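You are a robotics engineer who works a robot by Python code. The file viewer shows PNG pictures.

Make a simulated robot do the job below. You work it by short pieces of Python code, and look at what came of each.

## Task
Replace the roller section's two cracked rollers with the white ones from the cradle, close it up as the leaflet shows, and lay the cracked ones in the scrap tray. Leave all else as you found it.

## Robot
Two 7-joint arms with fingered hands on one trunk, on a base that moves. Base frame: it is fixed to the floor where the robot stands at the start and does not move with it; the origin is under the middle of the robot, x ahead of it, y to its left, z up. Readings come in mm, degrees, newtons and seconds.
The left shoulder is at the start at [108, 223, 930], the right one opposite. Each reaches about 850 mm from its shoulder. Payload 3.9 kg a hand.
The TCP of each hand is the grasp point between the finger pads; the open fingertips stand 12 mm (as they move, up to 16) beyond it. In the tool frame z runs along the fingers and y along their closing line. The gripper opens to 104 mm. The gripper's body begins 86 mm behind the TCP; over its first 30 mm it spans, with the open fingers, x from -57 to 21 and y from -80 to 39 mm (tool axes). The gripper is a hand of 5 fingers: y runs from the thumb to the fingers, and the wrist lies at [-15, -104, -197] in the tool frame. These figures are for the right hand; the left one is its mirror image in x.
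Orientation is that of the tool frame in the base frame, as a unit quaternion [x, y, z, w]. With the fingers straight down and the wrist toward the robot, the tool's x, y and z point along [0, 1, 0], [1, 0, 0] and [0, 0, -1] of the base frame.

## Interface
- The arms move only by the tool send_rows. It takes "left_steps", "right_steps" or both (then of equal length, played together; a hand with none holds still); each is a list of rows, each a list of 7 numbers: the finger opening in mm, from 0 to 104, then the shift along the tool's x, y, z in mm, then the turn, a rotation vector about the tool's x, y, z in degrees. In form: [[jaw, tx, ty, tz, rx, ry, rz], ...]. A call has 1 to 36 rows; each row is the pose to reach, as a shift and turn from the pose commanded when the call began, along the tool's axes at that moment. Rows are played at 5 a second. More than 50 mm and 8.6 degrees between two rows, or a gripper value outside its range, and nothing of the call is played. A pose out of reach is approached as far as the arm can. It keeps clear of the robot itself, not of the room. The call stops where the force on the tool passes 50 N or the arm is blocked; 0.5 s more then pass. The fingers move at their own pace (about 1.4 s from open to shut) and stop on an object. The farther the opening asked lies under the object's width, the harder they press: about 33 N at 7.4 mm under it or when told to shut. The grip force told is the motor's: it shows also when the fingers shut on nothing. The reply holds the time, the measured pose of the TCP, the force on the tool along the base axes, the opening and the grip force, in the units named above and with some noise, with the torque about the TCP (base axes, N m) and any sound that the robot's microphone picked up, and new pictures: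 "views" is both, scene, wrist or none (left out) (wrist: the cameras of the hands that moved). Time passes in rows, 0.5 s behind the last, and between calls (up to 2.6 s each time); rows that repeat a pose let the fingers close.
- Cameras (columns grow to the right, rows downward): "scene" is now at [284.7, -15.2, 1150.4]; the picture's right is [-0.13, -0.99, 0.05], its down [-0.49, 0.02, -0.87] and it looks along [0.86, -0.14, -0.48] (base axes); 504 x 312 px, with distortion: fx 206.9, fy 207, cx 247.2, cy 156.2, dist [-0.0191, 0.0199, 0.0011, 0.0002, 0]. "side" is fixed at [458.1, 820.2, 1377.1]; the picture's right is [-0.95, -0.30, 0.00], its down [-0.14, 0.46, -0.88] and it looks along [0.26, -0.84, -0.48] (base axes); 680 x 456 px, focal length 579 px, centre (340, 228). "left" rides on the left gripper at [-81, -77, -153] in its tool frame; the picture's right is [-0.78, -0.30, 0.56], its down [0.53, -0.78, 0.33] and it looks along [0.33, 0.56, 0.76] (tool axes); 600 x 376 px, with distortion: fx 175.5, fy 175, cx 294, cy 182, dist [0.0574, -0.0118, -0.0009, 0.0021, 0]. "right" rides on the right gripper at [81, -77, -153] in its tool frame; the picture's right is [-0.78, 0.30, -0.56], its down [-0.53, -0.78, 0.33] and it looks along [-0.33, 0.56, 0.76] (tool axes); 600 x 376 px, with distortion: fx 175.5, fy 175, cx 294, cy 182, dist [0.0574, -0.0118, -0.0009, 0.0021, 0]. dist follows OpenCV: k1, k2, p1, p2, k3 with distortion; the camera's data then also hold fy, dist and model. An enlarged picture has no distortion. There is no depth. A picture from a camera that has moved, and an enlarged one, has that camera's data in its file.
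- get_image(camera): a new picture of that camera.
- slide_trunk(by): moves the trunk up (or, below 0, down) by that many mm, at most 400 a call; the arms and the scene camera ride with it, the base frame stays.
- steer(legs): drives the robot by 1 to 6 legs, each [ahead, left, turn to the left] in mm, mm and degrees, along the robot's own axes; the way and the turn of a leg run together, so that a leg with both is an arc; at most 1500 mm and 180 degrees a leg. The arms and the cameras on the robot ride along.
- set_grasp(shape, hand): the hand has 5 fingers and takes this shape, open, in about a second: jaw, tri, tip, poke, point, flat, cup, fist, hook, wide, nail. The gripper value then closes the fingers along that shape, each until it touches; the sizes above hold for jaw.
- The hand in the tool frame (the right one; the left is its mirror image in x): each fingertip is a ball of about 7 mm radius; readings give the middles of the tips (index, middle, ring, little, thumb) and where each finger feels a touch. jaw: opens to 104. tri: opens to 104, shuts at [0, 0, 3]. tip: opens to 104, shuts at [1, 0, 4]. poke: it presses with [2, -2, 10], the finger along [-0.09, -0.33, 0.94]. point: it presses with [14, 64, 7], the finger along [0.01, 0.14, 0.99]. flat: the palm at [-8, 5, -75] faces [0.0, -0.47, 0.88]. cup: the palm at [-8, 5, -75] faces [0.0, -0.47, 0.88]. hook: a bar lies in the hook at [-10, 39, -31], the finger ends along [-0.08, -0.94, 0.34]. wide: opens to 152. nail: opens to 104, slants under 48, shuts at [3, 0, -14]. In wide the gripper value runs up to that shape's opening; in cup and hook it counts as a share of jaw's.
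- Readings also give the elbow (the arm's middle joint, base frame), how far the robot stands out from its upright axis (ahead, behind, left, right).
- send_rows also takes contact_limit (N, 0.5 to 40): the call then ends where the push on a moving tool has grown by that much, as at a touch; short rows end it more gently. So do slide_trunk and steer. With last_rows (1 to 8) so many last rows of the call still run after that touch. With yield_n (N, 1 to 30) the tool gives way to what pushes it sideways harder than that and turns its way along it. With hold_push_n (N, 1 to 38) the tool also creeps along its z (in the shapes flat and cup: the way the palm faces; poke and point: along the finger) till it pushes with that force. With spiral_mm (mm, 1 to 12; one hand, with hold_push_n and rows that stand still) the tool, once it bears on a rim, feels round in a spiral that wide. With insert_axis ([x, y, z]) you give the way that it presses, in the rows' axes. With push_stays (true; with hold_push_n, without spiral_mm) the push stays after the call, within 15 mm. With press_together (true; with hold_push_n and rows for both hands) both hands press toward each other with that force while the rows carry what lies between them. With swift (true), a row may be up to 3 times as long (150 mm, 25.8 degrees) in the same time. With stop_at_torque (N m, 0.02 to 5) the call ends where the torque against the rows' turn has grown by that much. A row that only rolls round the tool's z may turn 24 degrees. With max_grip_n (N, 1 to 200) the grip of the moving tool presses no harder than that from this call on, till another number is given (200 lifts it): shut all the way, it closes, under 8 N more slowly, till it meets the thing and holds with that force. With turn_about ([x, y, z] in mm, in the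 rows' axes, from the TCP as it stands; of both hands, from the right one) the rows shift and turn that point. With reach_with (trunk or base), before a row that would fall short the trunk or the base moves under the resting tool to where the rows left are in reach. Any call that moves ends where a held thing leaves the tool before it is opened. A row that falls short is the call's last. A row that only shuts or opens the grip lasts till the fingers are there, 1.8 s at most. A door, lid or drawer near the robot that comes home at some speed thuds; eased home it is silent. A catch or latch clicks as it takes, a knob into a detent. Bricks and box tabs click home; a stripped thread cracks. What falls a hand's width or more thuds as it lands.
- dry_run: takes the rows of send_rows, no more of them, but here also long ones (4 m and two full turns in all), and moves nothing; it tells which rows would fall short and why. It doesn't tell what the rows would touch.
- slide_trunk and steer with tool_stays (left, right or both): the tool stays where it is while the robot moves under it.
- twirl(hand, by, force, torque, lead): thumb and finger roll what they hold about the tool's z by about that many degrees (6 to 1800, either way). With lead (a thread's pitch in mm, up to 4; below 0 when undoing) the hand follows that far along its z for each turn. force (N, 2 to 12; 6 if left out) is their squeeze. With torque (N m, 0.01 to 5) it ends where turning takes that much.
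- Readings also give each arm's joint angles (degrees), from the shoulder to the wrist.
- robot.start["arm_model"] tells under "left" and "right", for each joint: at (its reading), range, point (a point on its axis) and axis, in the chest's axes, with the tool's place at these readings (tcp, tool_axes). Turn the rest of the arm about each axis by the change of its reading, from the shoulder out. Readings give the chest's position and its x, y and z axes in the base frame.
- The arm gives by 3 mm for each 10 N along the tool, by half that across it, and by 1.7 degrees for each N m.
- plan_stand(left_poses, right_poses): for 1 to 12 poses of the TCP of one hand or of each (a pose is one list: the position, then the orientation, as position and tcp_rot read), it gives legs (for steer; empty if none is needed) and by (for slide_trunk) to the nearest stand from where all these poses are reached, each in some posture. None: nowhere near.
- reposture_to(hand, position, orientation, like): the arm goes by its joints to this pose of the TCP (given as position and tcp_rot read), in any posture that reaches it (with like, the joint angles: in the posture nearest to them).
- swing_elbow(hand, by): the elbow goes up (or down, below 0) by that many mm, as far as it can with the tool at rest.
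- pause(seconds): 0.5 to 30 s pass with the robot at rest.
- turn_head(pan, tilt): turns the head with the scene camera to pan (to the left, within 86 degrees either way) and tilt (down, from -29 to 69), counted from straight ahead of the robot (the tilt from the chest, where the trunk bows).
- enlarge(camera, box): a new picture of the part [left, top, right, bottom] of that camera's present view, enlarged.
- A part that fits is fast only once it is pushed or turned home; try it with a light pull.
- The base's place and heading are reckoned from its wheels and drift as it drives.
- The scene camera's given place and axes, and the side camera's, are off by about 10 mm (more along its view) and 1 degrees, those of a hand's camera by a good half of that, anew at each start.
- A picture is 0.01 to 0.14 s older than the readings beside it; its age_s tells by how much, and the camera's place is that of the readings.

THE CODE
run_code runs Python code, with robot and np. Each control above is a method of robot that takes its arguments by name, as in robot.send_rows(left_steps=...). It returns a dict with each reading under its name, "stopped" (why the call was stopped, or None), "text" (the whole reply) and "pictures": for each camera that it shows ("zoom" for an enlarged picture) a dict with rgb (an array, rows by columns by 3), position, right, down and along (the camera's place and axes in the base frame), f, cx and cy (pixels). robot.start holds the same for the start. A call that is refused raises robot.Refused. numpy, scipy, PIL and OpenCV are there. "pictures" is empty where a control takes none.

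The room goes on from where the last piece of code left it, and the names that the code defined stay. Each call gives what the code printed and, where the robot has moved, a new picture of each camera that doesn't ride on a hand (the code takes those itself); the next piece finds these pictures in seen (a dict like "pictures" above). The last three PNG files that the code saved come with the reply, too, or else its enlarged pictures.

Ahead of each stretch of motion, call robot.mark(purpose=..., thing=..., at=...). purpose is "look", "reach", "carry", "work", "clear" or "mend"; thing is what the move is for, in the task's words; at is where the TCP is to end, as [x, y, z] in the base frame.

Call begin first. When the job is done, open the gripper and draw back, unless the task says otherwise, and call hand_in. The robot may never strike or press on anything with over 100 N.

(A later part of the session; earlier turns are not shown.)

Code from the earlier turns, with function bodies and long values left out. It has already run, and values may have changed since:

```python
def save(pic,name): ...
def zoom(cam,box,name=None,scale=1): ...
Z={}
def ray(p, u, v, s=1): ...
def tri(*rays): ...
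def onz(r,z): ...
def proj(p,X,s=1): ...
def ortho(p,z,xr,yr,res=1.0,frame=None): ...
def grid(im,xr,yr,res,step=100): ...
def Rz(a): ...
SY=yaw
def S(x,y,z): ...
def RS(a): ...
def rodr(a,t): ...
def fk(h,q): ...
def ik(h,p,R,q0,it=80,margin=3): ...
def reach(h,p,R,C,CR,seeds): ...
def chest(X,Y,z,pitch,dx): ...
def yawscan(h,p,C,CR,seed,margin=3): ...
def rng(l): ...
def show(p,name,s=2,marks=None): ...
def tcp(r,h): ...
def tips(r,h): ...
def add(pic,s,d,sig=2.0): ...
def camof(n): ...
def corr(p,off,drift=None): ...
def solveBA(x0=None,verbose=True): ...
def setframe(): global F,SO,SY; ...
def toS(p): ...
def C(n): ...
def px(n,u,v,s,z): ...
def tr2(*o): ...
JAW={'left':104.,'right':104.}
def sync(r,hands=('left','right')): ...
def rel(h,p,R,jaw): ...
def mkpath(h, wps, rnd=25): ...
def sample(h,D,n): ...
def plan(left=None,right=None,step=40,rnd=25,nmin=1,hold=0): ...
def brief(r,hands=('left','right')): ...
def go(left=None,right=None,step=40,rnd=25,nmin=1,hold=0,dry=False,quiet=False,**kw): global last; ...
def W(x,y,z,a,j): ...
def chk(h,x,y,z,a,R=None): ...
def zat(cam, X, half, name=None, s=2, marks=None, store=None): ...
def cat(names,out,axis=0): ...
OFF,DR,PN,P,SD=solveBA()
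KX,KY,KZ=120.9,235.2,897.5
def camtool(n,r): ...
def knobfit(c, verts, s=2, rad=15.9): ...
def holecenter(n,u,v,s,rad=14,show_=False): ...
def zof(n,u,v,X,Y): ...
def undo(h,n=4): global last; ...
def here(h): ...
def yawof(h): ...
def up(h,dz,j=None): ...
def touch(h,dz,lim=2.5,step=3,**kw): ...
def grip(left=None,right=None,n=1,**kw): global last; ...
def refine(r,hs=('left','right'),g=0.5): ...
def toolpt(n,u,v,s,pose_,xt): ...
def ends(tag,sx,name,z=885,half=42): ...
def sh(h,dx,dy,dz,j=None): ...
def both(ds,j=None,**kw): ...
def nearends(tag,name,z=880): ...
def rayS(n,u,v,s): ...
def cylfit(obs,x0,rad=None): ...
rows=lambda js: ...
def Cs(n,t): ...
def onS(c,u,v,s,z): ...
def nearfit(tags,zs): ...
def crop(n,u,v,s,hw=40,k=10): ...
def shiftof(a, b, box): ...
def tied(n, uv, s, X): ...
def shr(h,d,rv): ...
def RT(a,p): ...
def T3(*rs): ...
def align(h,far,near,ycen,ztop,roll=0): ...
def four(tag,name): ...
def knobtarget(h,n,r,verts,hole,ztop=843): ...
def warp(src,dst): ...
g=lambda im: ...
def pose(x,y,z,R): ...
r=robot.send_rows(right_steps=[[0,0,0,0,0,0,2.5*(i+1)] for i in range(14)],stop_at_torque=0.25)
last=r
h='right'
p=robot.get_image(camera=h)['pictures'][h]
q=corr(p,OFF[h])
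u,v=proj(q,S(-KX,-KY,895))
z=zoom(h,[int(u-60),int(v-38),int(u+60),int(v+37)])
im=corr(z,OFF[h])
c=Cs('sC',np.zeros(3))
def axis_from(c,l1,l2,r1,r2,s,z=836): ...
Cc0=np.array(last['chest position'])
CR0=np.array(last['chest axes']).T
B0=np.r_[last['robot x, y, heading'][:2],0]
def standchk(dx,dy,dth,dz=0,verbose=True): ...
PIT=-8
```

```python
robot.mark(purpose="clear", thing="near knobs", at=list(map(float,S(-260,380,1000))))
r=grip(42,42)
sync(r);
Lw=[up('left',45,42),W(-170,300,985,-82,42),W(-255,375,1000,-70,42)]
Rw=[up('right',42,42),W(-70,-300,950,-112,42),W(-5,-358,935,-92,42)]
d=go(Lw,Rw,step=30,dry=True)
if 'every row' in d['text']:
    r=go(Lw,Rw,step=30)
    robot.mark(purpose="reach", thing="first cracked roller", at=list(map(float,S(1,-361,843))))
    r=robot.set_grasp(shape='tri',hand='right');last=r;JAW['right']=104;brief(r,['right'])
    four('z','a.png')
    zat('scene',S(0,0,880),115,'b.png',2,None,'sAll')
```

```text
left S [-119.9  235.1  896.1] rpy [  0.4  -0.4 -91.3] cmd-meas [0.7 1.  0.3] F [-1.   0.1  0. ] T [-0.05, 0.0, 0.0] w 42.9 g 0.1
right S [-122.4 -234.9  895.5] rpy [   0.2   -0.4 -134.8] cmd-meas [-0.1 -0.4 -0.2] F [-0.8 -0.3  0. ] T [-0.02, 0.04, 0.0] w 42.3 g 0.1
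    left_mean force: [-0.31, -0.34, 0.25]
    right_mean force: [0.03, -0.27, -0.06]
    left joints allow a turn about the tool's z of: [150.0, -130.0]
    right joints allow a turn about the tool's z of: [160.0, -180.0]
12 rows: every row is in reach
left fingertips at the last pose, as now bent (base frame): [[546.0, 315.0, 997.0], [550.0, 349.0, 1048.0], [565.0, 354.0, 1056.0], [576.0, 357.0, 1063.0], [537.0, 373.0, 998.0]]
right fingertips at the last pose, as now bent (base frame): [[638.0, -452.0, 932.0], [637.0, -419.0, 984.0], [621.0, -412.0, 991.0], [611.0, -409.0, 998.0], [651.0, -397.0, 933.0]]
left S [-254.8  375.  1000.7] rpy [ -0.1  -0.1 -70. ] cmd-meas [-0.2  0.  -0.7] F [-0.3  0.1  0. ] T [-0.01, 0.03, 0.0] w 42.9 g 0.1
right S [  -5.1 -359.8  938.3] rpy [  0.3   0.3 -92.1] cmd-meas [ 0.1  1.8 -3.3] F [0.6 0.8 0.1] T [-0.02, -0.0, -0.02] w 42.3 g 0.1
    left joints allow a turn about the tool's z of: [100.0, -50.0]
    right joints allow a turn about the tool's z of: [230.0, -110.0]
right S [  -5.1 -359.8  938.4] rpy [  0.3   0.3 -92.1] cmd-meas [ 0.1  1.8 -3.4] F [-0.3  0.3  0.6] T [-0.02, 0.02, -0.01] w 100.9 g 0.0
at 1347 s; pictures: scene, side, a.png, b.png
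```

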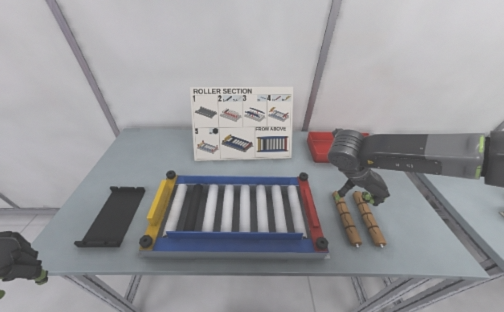

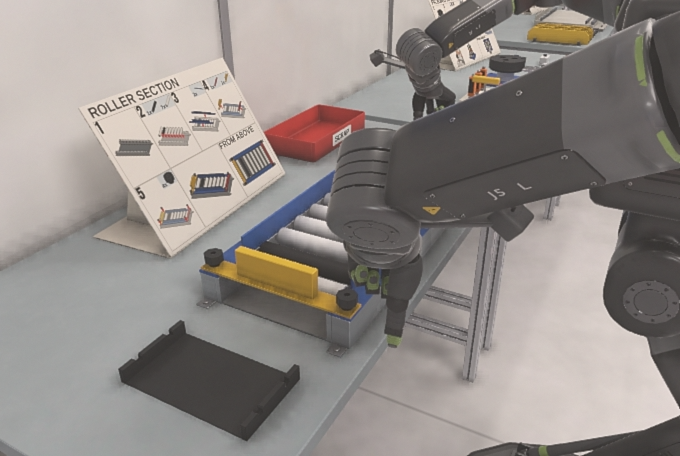

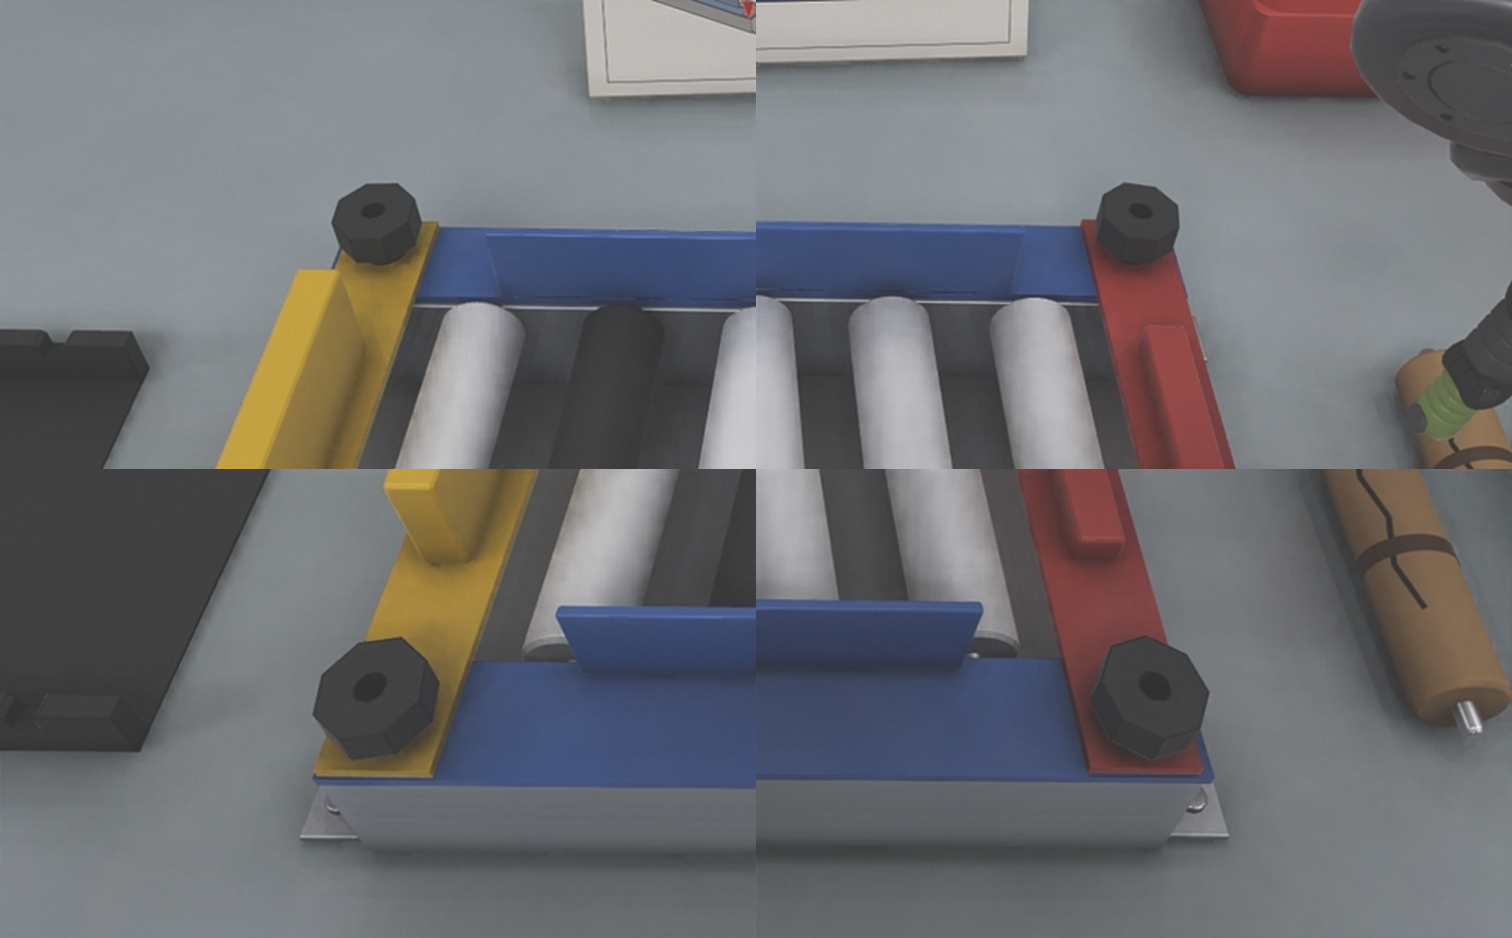

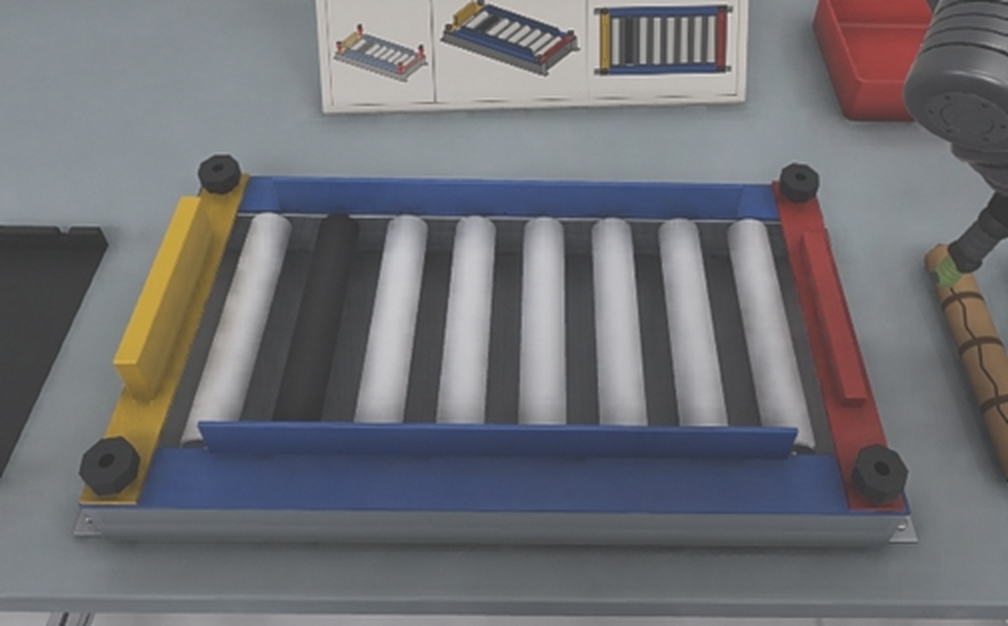

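```python
r=go(None,[W(1,-361,905,-90,60),W(1,-361,878,-90,46)],step=14,rnd=10,nmin=5,hold=1)
h='right';p=robot.get_image(camera=h)['pictures'][h];Z['rq1']=p;rq1=r
z=zoom(h,[130,100,430,288]);Z['rq1z']=z
show(corr(z,OFF[h]),'a.png',2,[S(x,y,z_) for x in(-92,0,92) for y,z_ in((-361,852),(-361,836),(-435,852))])
```

```text
right S [   0.1 -362.1  879.8] rpy [  0.2   0.1 -90.5] cmd-meas [ 0.9  1.1 -1.8] F [-0.  -0.8  0.1] T [0.02, -0.01, 0.01] w 41.0 g 0.0
    right joints allow a turn about the tool's z of: [230.0, -100.0]
at 1349 s; pictures: scene, side, a.png
```

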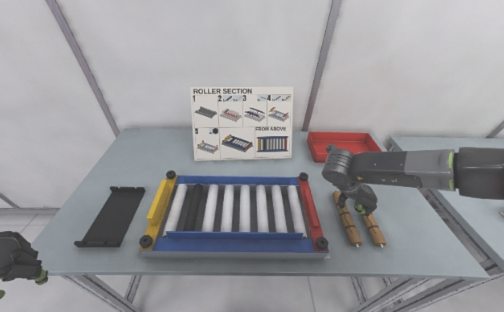

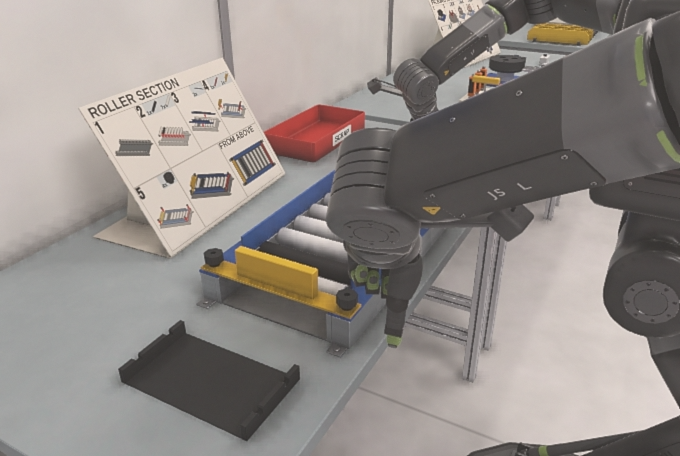

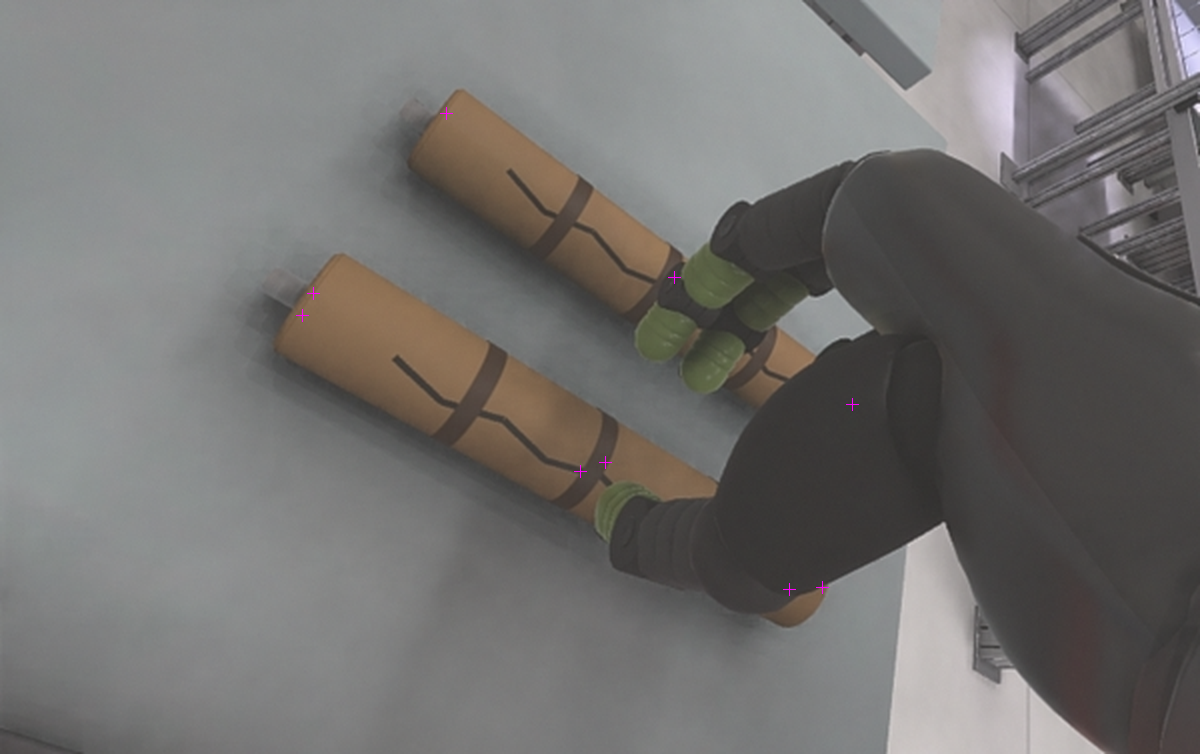

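```python
r=go(None,[W(1.5,-360.5,842,-89.7,46)],step=8,contact_limit=5)
if not r['stopped']:
    r=grip(None,0,max_grip_n=16)
    print(r['right_fingertips'])
```

```text
right S [   0.6 -361.9  842.7] rpy [  0.1   0.  -90. ] cmd-meas [ 0.9  1.4 -0.7] F [0.1 0.3 0.6] T [-0.0, -0.03, 0.0] w 45.0 g 0.1
    right joints allow a turn about the tool's z of: [230.0, -100.0]
right S [   0.7 -361.8  843. ] rpy [  0.1   0.  -90. ] cmd-meas [ 0.8  1.3 -1. ] F [-0.7  0.4 -0.1] T [-0.0, 0.02, -0.03] w 25.9 g 16.1
    left_mean force: [0.06, 0.08, -0.02]
    right_mean force: [-0.11, -0.05, 0.04]
    right_touch: [[8.2, 13.8, 3.5], [-9.2, 12.9, 4.1], -, -, [0.6, -16.8, 3.9]]
    right joints allow a turn about the tool's z of: [230.0, -100.0]
[[8.9, 18.3, 3.8], [-9.0, 18.5, 3.9], [-25.5, -6.4, -58.1], [-35.8, -7.4, -64.7], [-0.5, -22.2, 3.2]]
at 1353 s; pictures: scene, side
```

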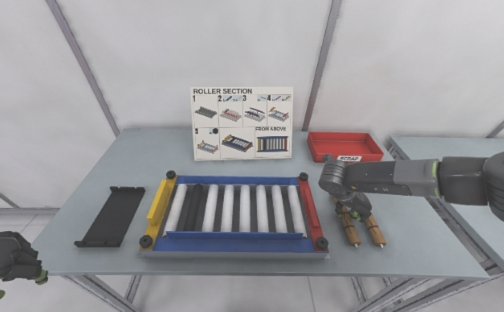

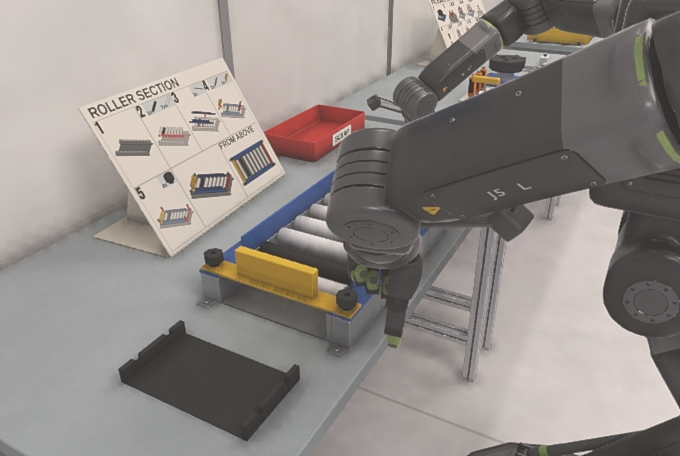

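```python
robot.mark(purpose="carry", thing="first cracked roller to the scrap tray", at=list(map(float,S(378,-465,847))))
Rw=[up('right',45),W(20,-390,935,-65,0)]
d=go(None,Rw,step=22,dry=True)
if 'every row' in d['text']: r=go(None,Rw,step=22)
Cc0=np.array(last['chest position']);CR0=np.array(last['chest axes']).T;B0=np.r_[last['robot x, y, heading'][:2],0]
standchk(160,-95,8)
print(last['robot x, y, heading'],last['stands out'])
p=robot.get_image(camera='right')['pictures']['right'];show(p,'a.png',2)
```

```text
10 rows: every row is in reach
right fingertips at the last pose, as now bent (base frame): [[674.0, -477.0, 932.0], [658.0, -481.0, 932.0], [636.0, -460.0, 994.0], [625.0, -462.0, 1000.0], [657.0, -440.0, 933.0]]
right S [  19.9 -390.8  937.5] rpy [  0.1  -0.  -65.1] cmd-meas [ 0.1  0.8 -2.5] F [ 0.8 -0.4 -1.4] T [-0.02, 0.02, -0.02] w 24.2 g 16.0
    right_touch: [[9.3, 13.3, 4.4], [-7.5, 13.2, 3.8], -, -, [0.1, -18.0, 5.3]]
    right joints allow a turn about the tool's z of: [260.0, -80.0]
(160, -95, 8, 0)
    ('pick2', np.float64(0.0), [87, 61, -130, 128, -124, 96, -5])
    ('up', np.float64(0.3), [98, 67, -126, 136, -116, 104, -10])
    ('mid', np.float64(0.2), [104, 65, -128, 111, -132, 74, -68])
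    ('over', np.float64(0.2), [99, 48, -136, 66, -107, 18, -127])
    ('put', np.float64(0.2), [89, 44, -134, 58, -115, 12, -120])
    ('put2', np.float64(0.3), [95, 49, -138, 71, -110, 19, -124])
[259.2, 3.7, -11.0] [524.0, 340.0, 583.0, 551.0]
at 1355 s; pictures: scene, side, a.png
```

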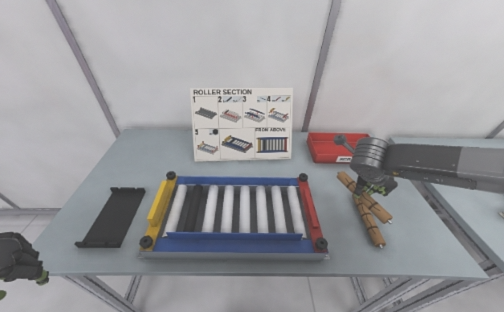

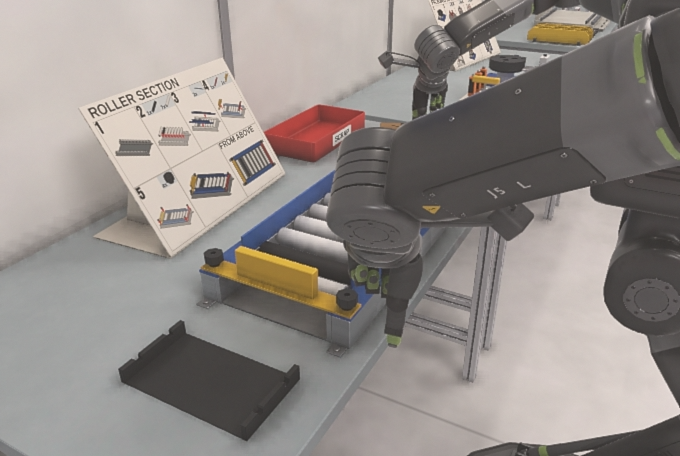

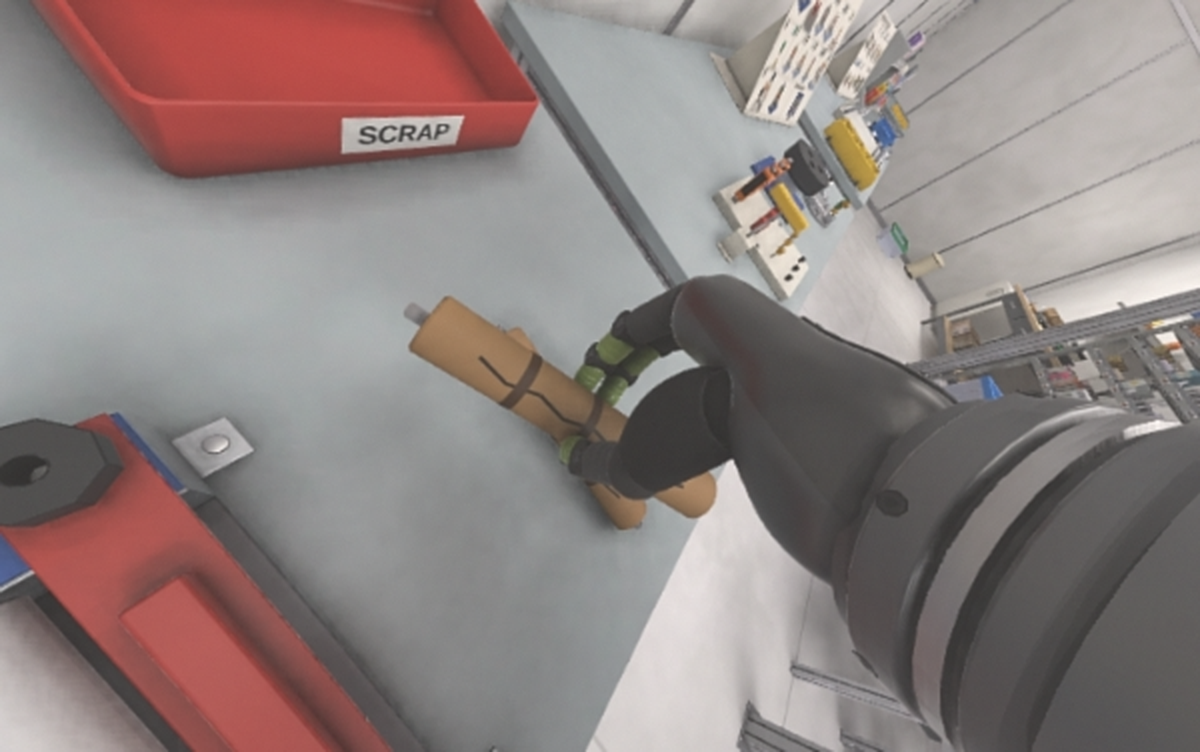

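```python
r=robot.steer(legs=[[155,-105,8]]);last=r;sync(r);brief(r)
print(r['robot x, y, heading'],toS(np.r_[r['robot x, y, heading'][:2],0]),toS(np.array(r['chest position'])))
p=robot.get_image(camera='scene')['pictures']['scene'];Z['sN0']=p
mk=[S(x,y,901.1) for x in(-KX,KX) for y in(-KY,KY)]+[S(x,y,877) for x in(270,424) for y in(-325,-612)]
show(corr(p,OFF['scene']),'a.png',3,mk)
p=robot.get_image(camera='right')['pictures']['right'];Z['rN0']=p;show(corr(p,OFF['right']),'b.png',2,mk)
```

```text
left S [-142.   305.8  999.6] rpy [ -0.2   0.1 -61.9] cmd-meas [0. 0. 0.] F [-0.7  0.4  0.5] T [0.02, 0.05, -0.03] w 42.9 g 0.1
right S [ 234.8 -414.9  934.1] rpy [ -0.    0.4 -57.3] cmd-meas [0. 0. 0.] F [ 0.1 -0.2 -1.6] T [-0.03, 0.05, 0.0] w 24.2 g 16.0
    right_touch: [[9.3, 12.6, 4.0], [-7.7, 13.5, 3.4], -, -, [0.2, -18.1, 4.1]]
[402.0, -114.7, -3.6] [-302.7 -102.6    0. ] [-321.7 -110.6 1228.3]
at 1357 s; pictures: scene, side, a.png, b.png
```

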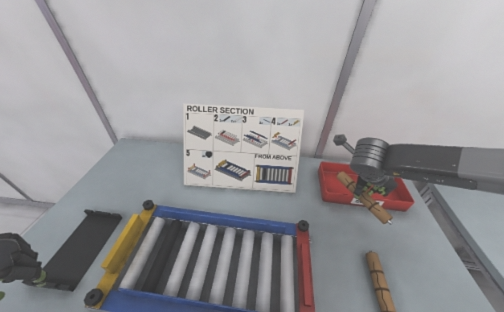

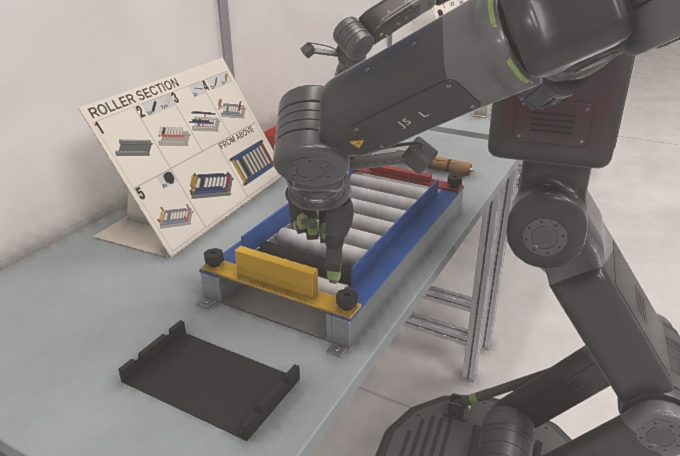

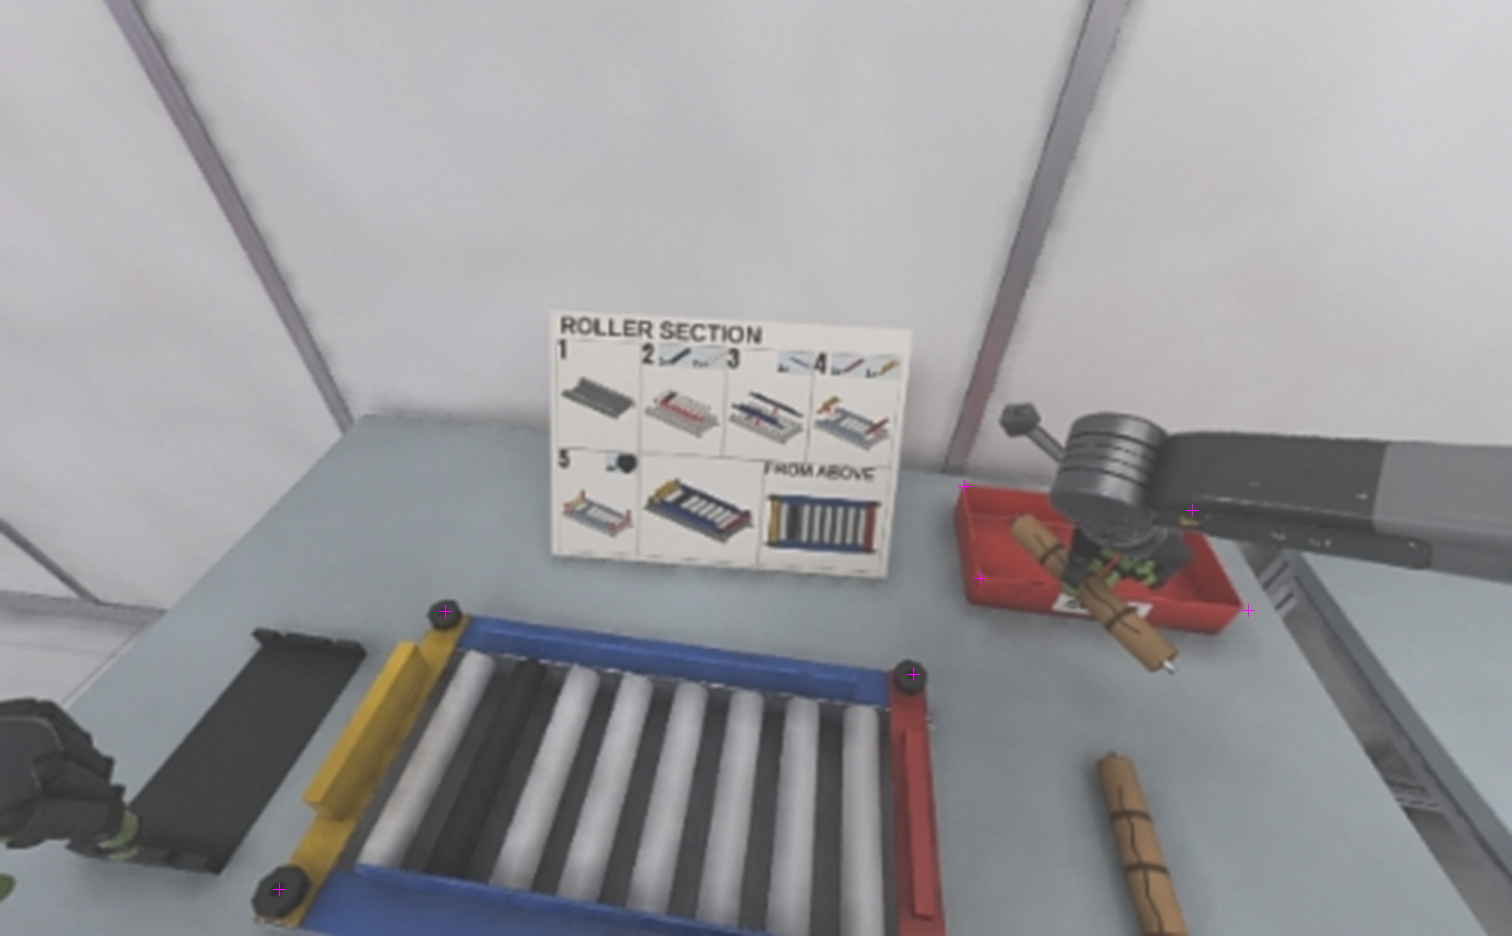

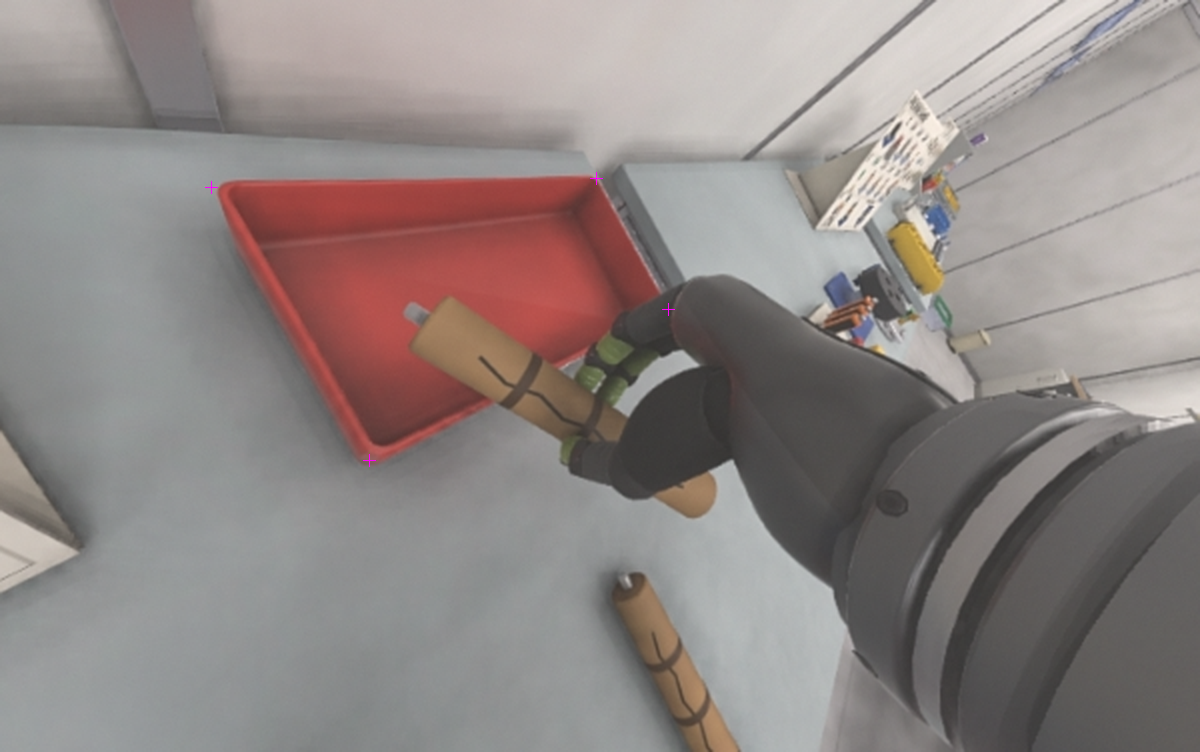

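```python
Rw=[(S(330,-455,932),RT(-20,-4),0),(S(374,-466,925),RT(0,-8),0),(S(374,-466,905),RT(0,-8),0)]
d=go(None,Rw+[(S(374,-466,845),RT(0,-8),0)],step=25,rnd=20,dry=True)
if 'every row' in d['text']:
    r=go(None,Rw,step=25,rnd=20,hold=1);rt1=r
    mk=[S(x,y,877) for x in(270,424) for y in(-325,-468,-612)]
    z=zoom('right',[100,40,500,290]);Z['rT1']=z;show(corr(z,OFF['right']),'b.png',2,mk)
    zat('scene',S(347,-468,870),70,'a.png',2,mk,'sT1')
```

```text
18 rows: every row is in reach
right fingertips at the last pose, as now bent (base frame): [[1012.0, -594.0, 847.0], [1008.0, -611.0, 847.0], [974.0, -621.0, 912.0], [971.0, -633.0, 918.0], [972.0, -596.0, 842.0]]
right S [ 369.3 -463.8  907.4] rpy [-0.2 -8.3 -0.1] cmd-meas [ 4.7 -2.2 -2.4] F [ 0.4  0.6 -1.5] T [0.0, -0.01, -0.02] w 23.3 g 15.8
    right_touch: [[8.8, 12.7, 4.4], [-8.9, 12.8, 3.9], -, -, [-0.7, -16.9, 4.9]]
    right joints allow a turn about the tool's z of: [100.0, 0.0]
at 1361 s; pictures: scene, side, b.png, a.png
```

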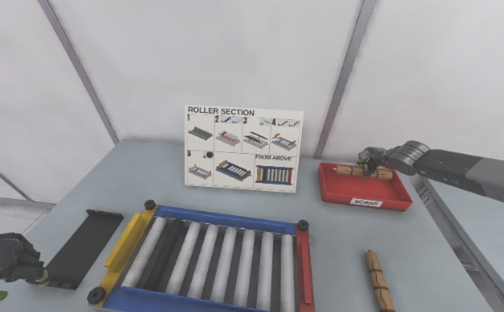

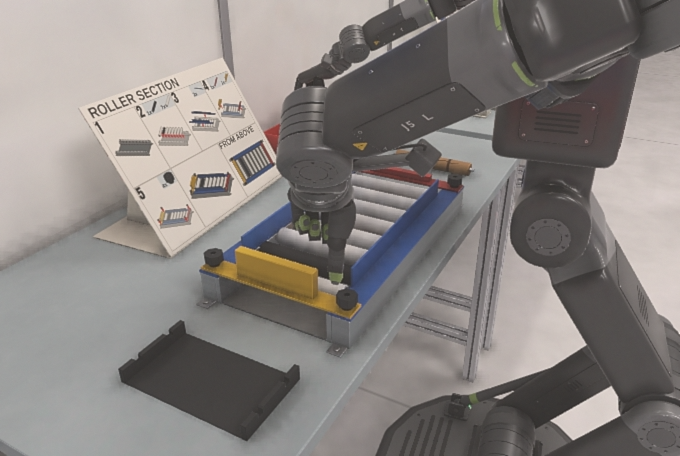

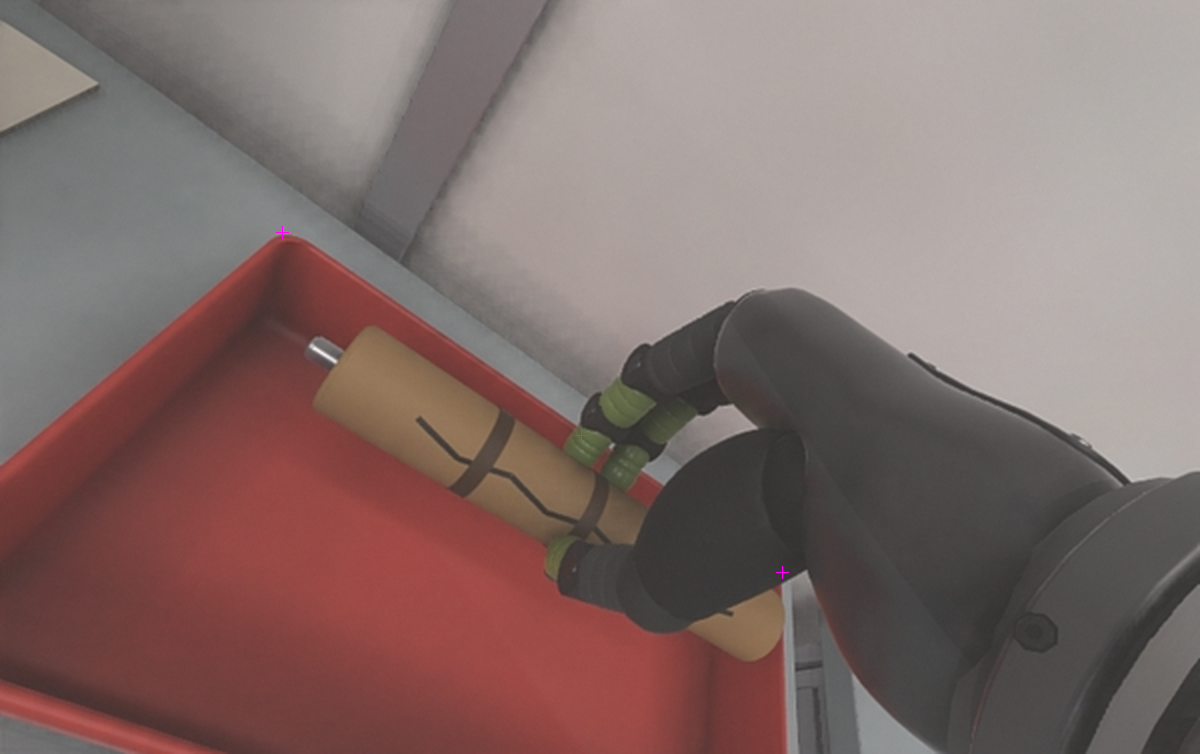

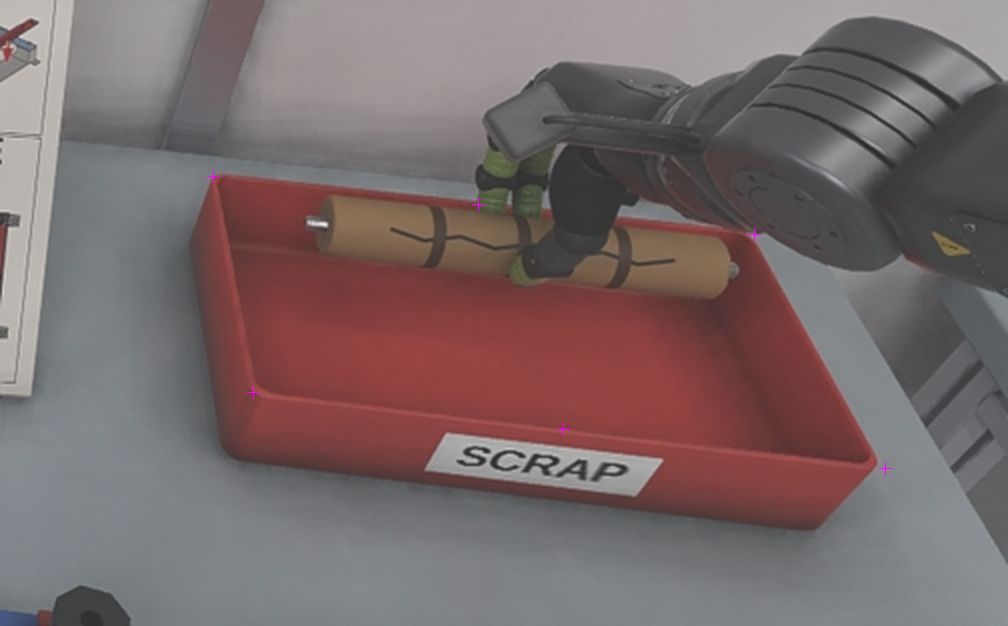

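```python
r=go(None,[(S(375,-467,862),RT(0,-8),0)],step=15)
r=go(None,[(S(375,-467,838),RT(0,-8),0)],step=4,contact_limit=3)
z=zoom('right',[100,40,500,290]);Z['rT2']=z;show(corr(z,OFF['right']),'b.png',2,mk)
zat('scene',S(347,-468,870),70,'a.png',2,mk,'sT2')
```

```text
right S [ 372.3 -464.3  865.2] rpy [-0.2 -8.3 -0.1] cmd-meas [ 2.7 -2.7 -3.2] F [-0.2 -0.1 -1.5] T [0.0, 0.03, -0.03] w 23.3 g 16.3
    right_touch: [[8.6, 13.1, 4.7], [-9.6, 12.2, 3.5], -, -, [-0.1, -17.3, 5.1]]
    right joints allow a turn about the tool's z of: [100.0, 0.0]
STOPPED: stopped in row 7 (right hand): the force on the tool changed by as much as was asked; the commanded pose now lies on the row's line, as far along as the tool got
right S [ 372.9 -464.9  849.5] rpy [-0.2 -8.3 -0.1] cmd-meas [0. 0. 0.] F [-0.5 -0.4 -1.1] T [-0.02, 0.04, 0.02] w 23.3 g 16.9
    right_touch: [[9.5, 12.6, 4.3], [-9.5, 13.0, 3.6], -, -, [0.1, -17.2, 5.1]]
    right joints allow a turn about the tool's z of: [90.0, 0.0]
    stopped in row 7 (right hand): the force on the tool changed by as much as was asked; the commanded pose now lies on the row's line, as far along as the tool got
at 1364 s; pictures: scene, side, b.png, a.png
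```

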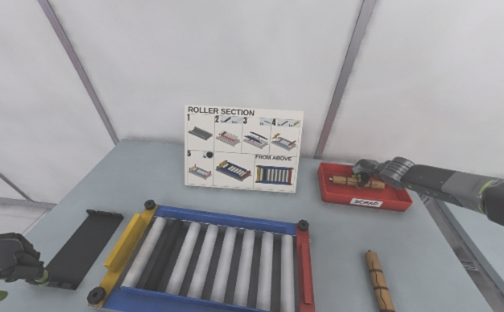

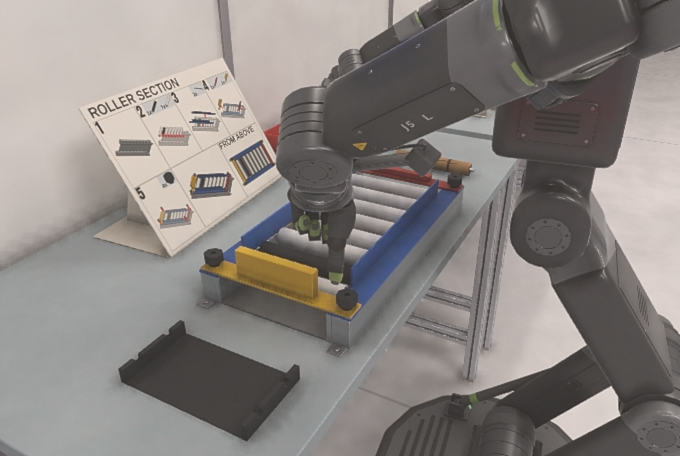

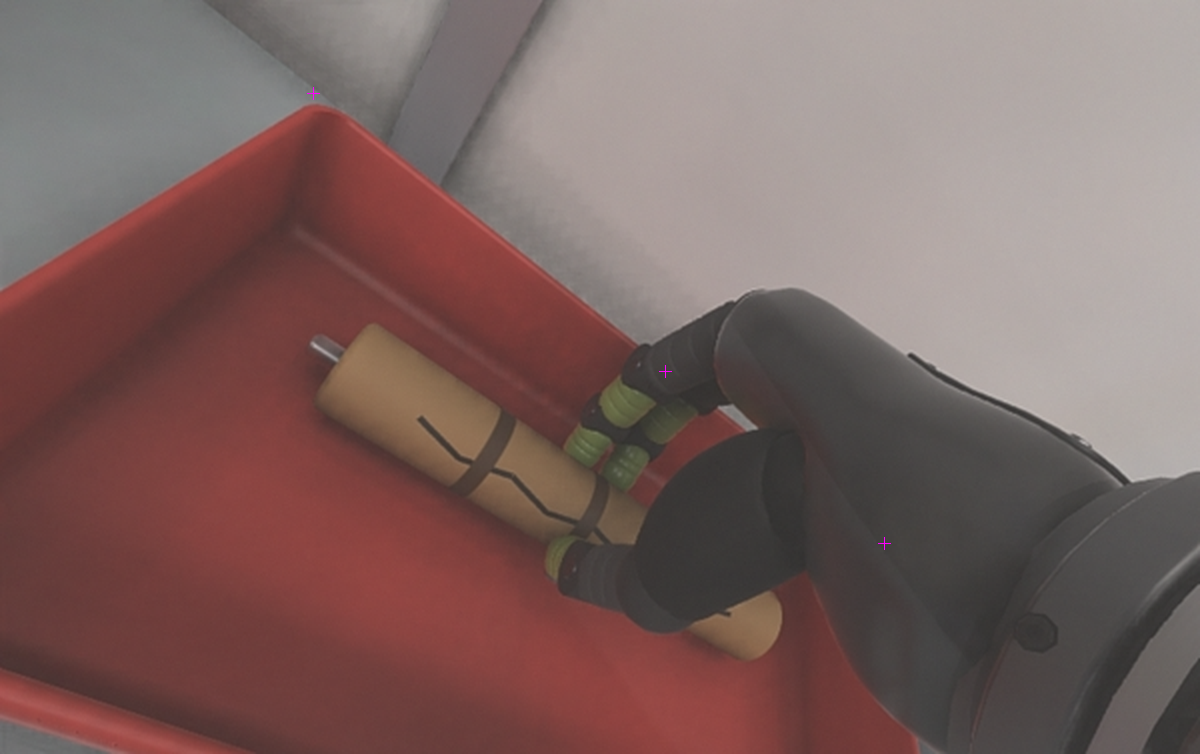

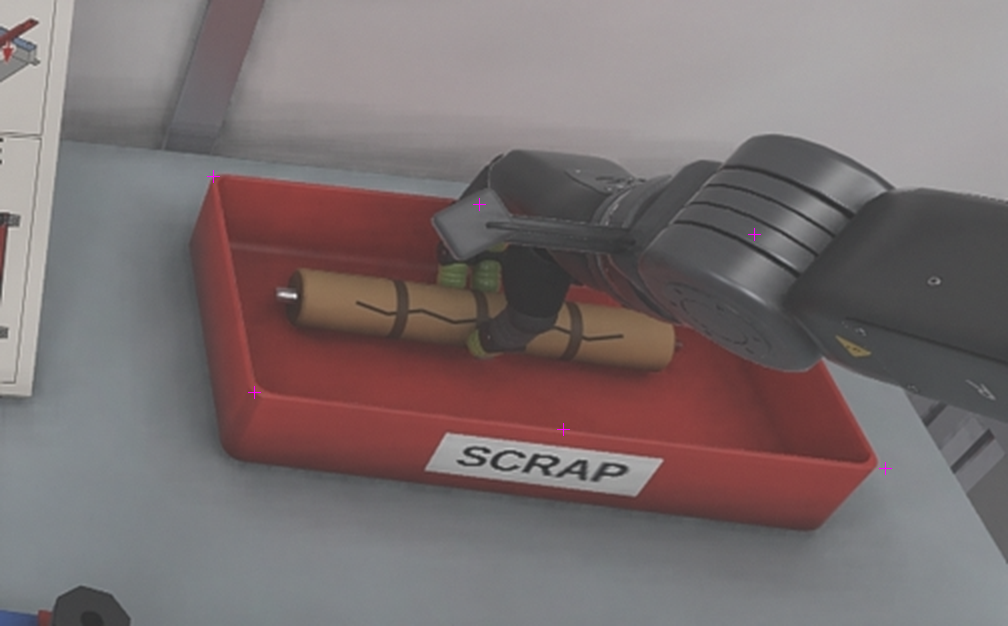

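```python
robot.mark(purpose="clear", thing="first cracked roller", at=list(map(float,S(373,-465,915))))
r=grip(None,42)
Rw=[up('right',50,42),(S(330,-462,925),RT(-10,-5),46),W(60,-440,915,-80,48),W(1,-435,900,-90,48),W(1,-435,878,-90,48)]
d=go(None,Rw,step=35,rnd=22,dry=True)
if 'every row' in d['text']:
    robot.mark(purpose="reach", thing="second cracked roller", at=list(map(float,S(1,-435,843))))
    r=go(None,Rw,step=35,rnd=22,hold=1);rq2=r
    z=zoom('right',[130,100,430,288]);Z['rq2z']=z
    show(corr(z,OFF['right']),'b.png',2,[S(x,y,z_) for x in(-92,0,92) for y,z_ in((-435,852),(-435,836))])
    zat('scene',S(347,-468,870),70,'a.png',2,mk,'sT3')
```

```text
right S [ 372.9 -464.6  849.5] rpy [-0.2 -8.4 -0.1] cmd-meas [-0.  -0.3  0. ] F [ 0.5 -0.2 -0.3] T [-0.02, 0.01, 0.01] w 42.0 g 0.0
    left_mean force: [0.0, 0.09, -0.01]
    right_mean force: [0.23, 0.0, -0.03]
    right joints allow a turn about the tool's z of: [90.0, 0.0]
19 rows: every row is in reach
right fingertips at the last pose, as now bent (base frame): [[638.0, -530.0, 873.0], [620.0, -526.0, 873.0], [611.0, -489.0, 933.0], [600.0, -486.0, 939.0], [640.0, -472.0, 874.0]]
right S [  -1.5 -435.7  877.2] rpy [ -0.1  -0.1 -89.4] cmd-meas [2.5 0.7 0.8] F [-0.5  0.4  0.6] T [-0.03, -0.02, 0.04] w 47.0 g 0.1
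    right joints allow a turn about the tool's z of: [220.0, -50.0]
at 1371 s; pictures: scene, side, b.png, a.png
```

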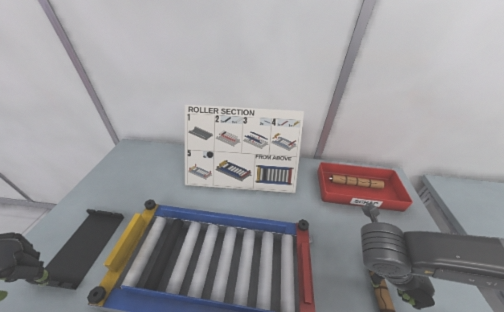

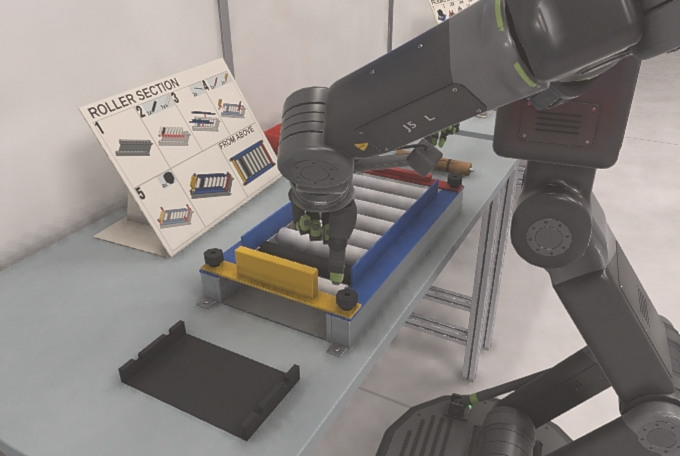

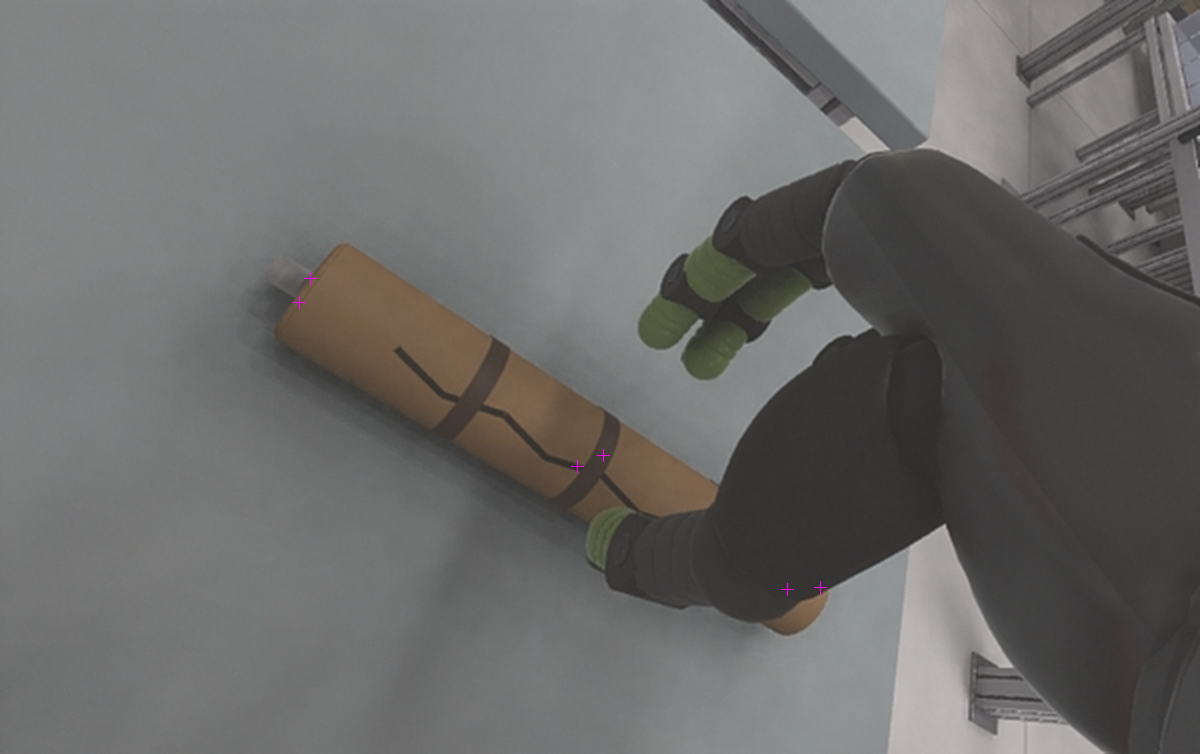

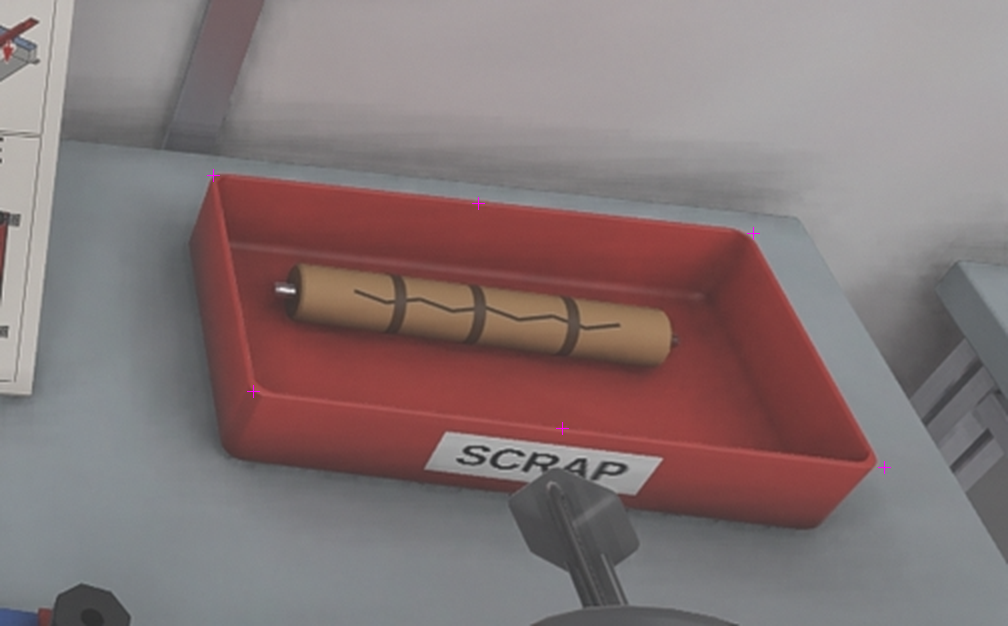

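```python
c=Cs('sT3',np.zeros(3));print('roller1',axis_from(c,(305,264),(660,309),(300,320),(655,365),2,841.5))
print('near inner rim',onS(c,450,410,2,877),onS(c,700,442,2,877))
r=go(None,[W(1.5,-434.3,842.5,-90,46)],step=8,contact_limit=5)
if not r['stopped']:
    r=grip(None,0,max_grip_n=16)
    print(r['right_fingertips'])
```

```text
roller1 [array([ 375.6, -375.9,  841.5]), array([ 372.3, -560.7,  841.5])]
near inner rim [ 272.8 -417.3  877. ] [ 271.6 -530.8  877. ]
right S [   1.5 -437.3  841.9] rpy [  0.   -0.1 -90.1] cmd-meas [0.  3.  0.6] F [ 0.6  0.7 -0.9] T [0.05, -0.02, 0.0] w 46.3 g 0.0
    right joints allow a turn about the tool's z of: [210.0, -40.0]
right S [   1.5 -437.3  841.7] rpy [  0.   -0.2 -90. ] cmd-meas [0.  3.  0.8] F [ 0.1  0.1 -0.6] T [-0.02, -0.02, -0.01] w 25.2 g 15.5
    left_mean force: [0.03, 0.08, -0.07]
    right_mean force: [0.27, -0.09, 0.07]
    right_touch: [[9.0, 15.1, 3.7], [-8.6, 14.8, 4.5], -, -, [-0.1, -15.9, 2.8]]
    right joints allow a turn about the tool's z of: [210.0, -40.0]
[[9.2, 20.3, 5.3], [-8.9, 20.5, 4.2], [-25.1, -6.5, -58.0], [-36.0, -7.9, -63.8], [0.2, -20.9, 2.1]]
at 1375 s; pictures: scene, side
```

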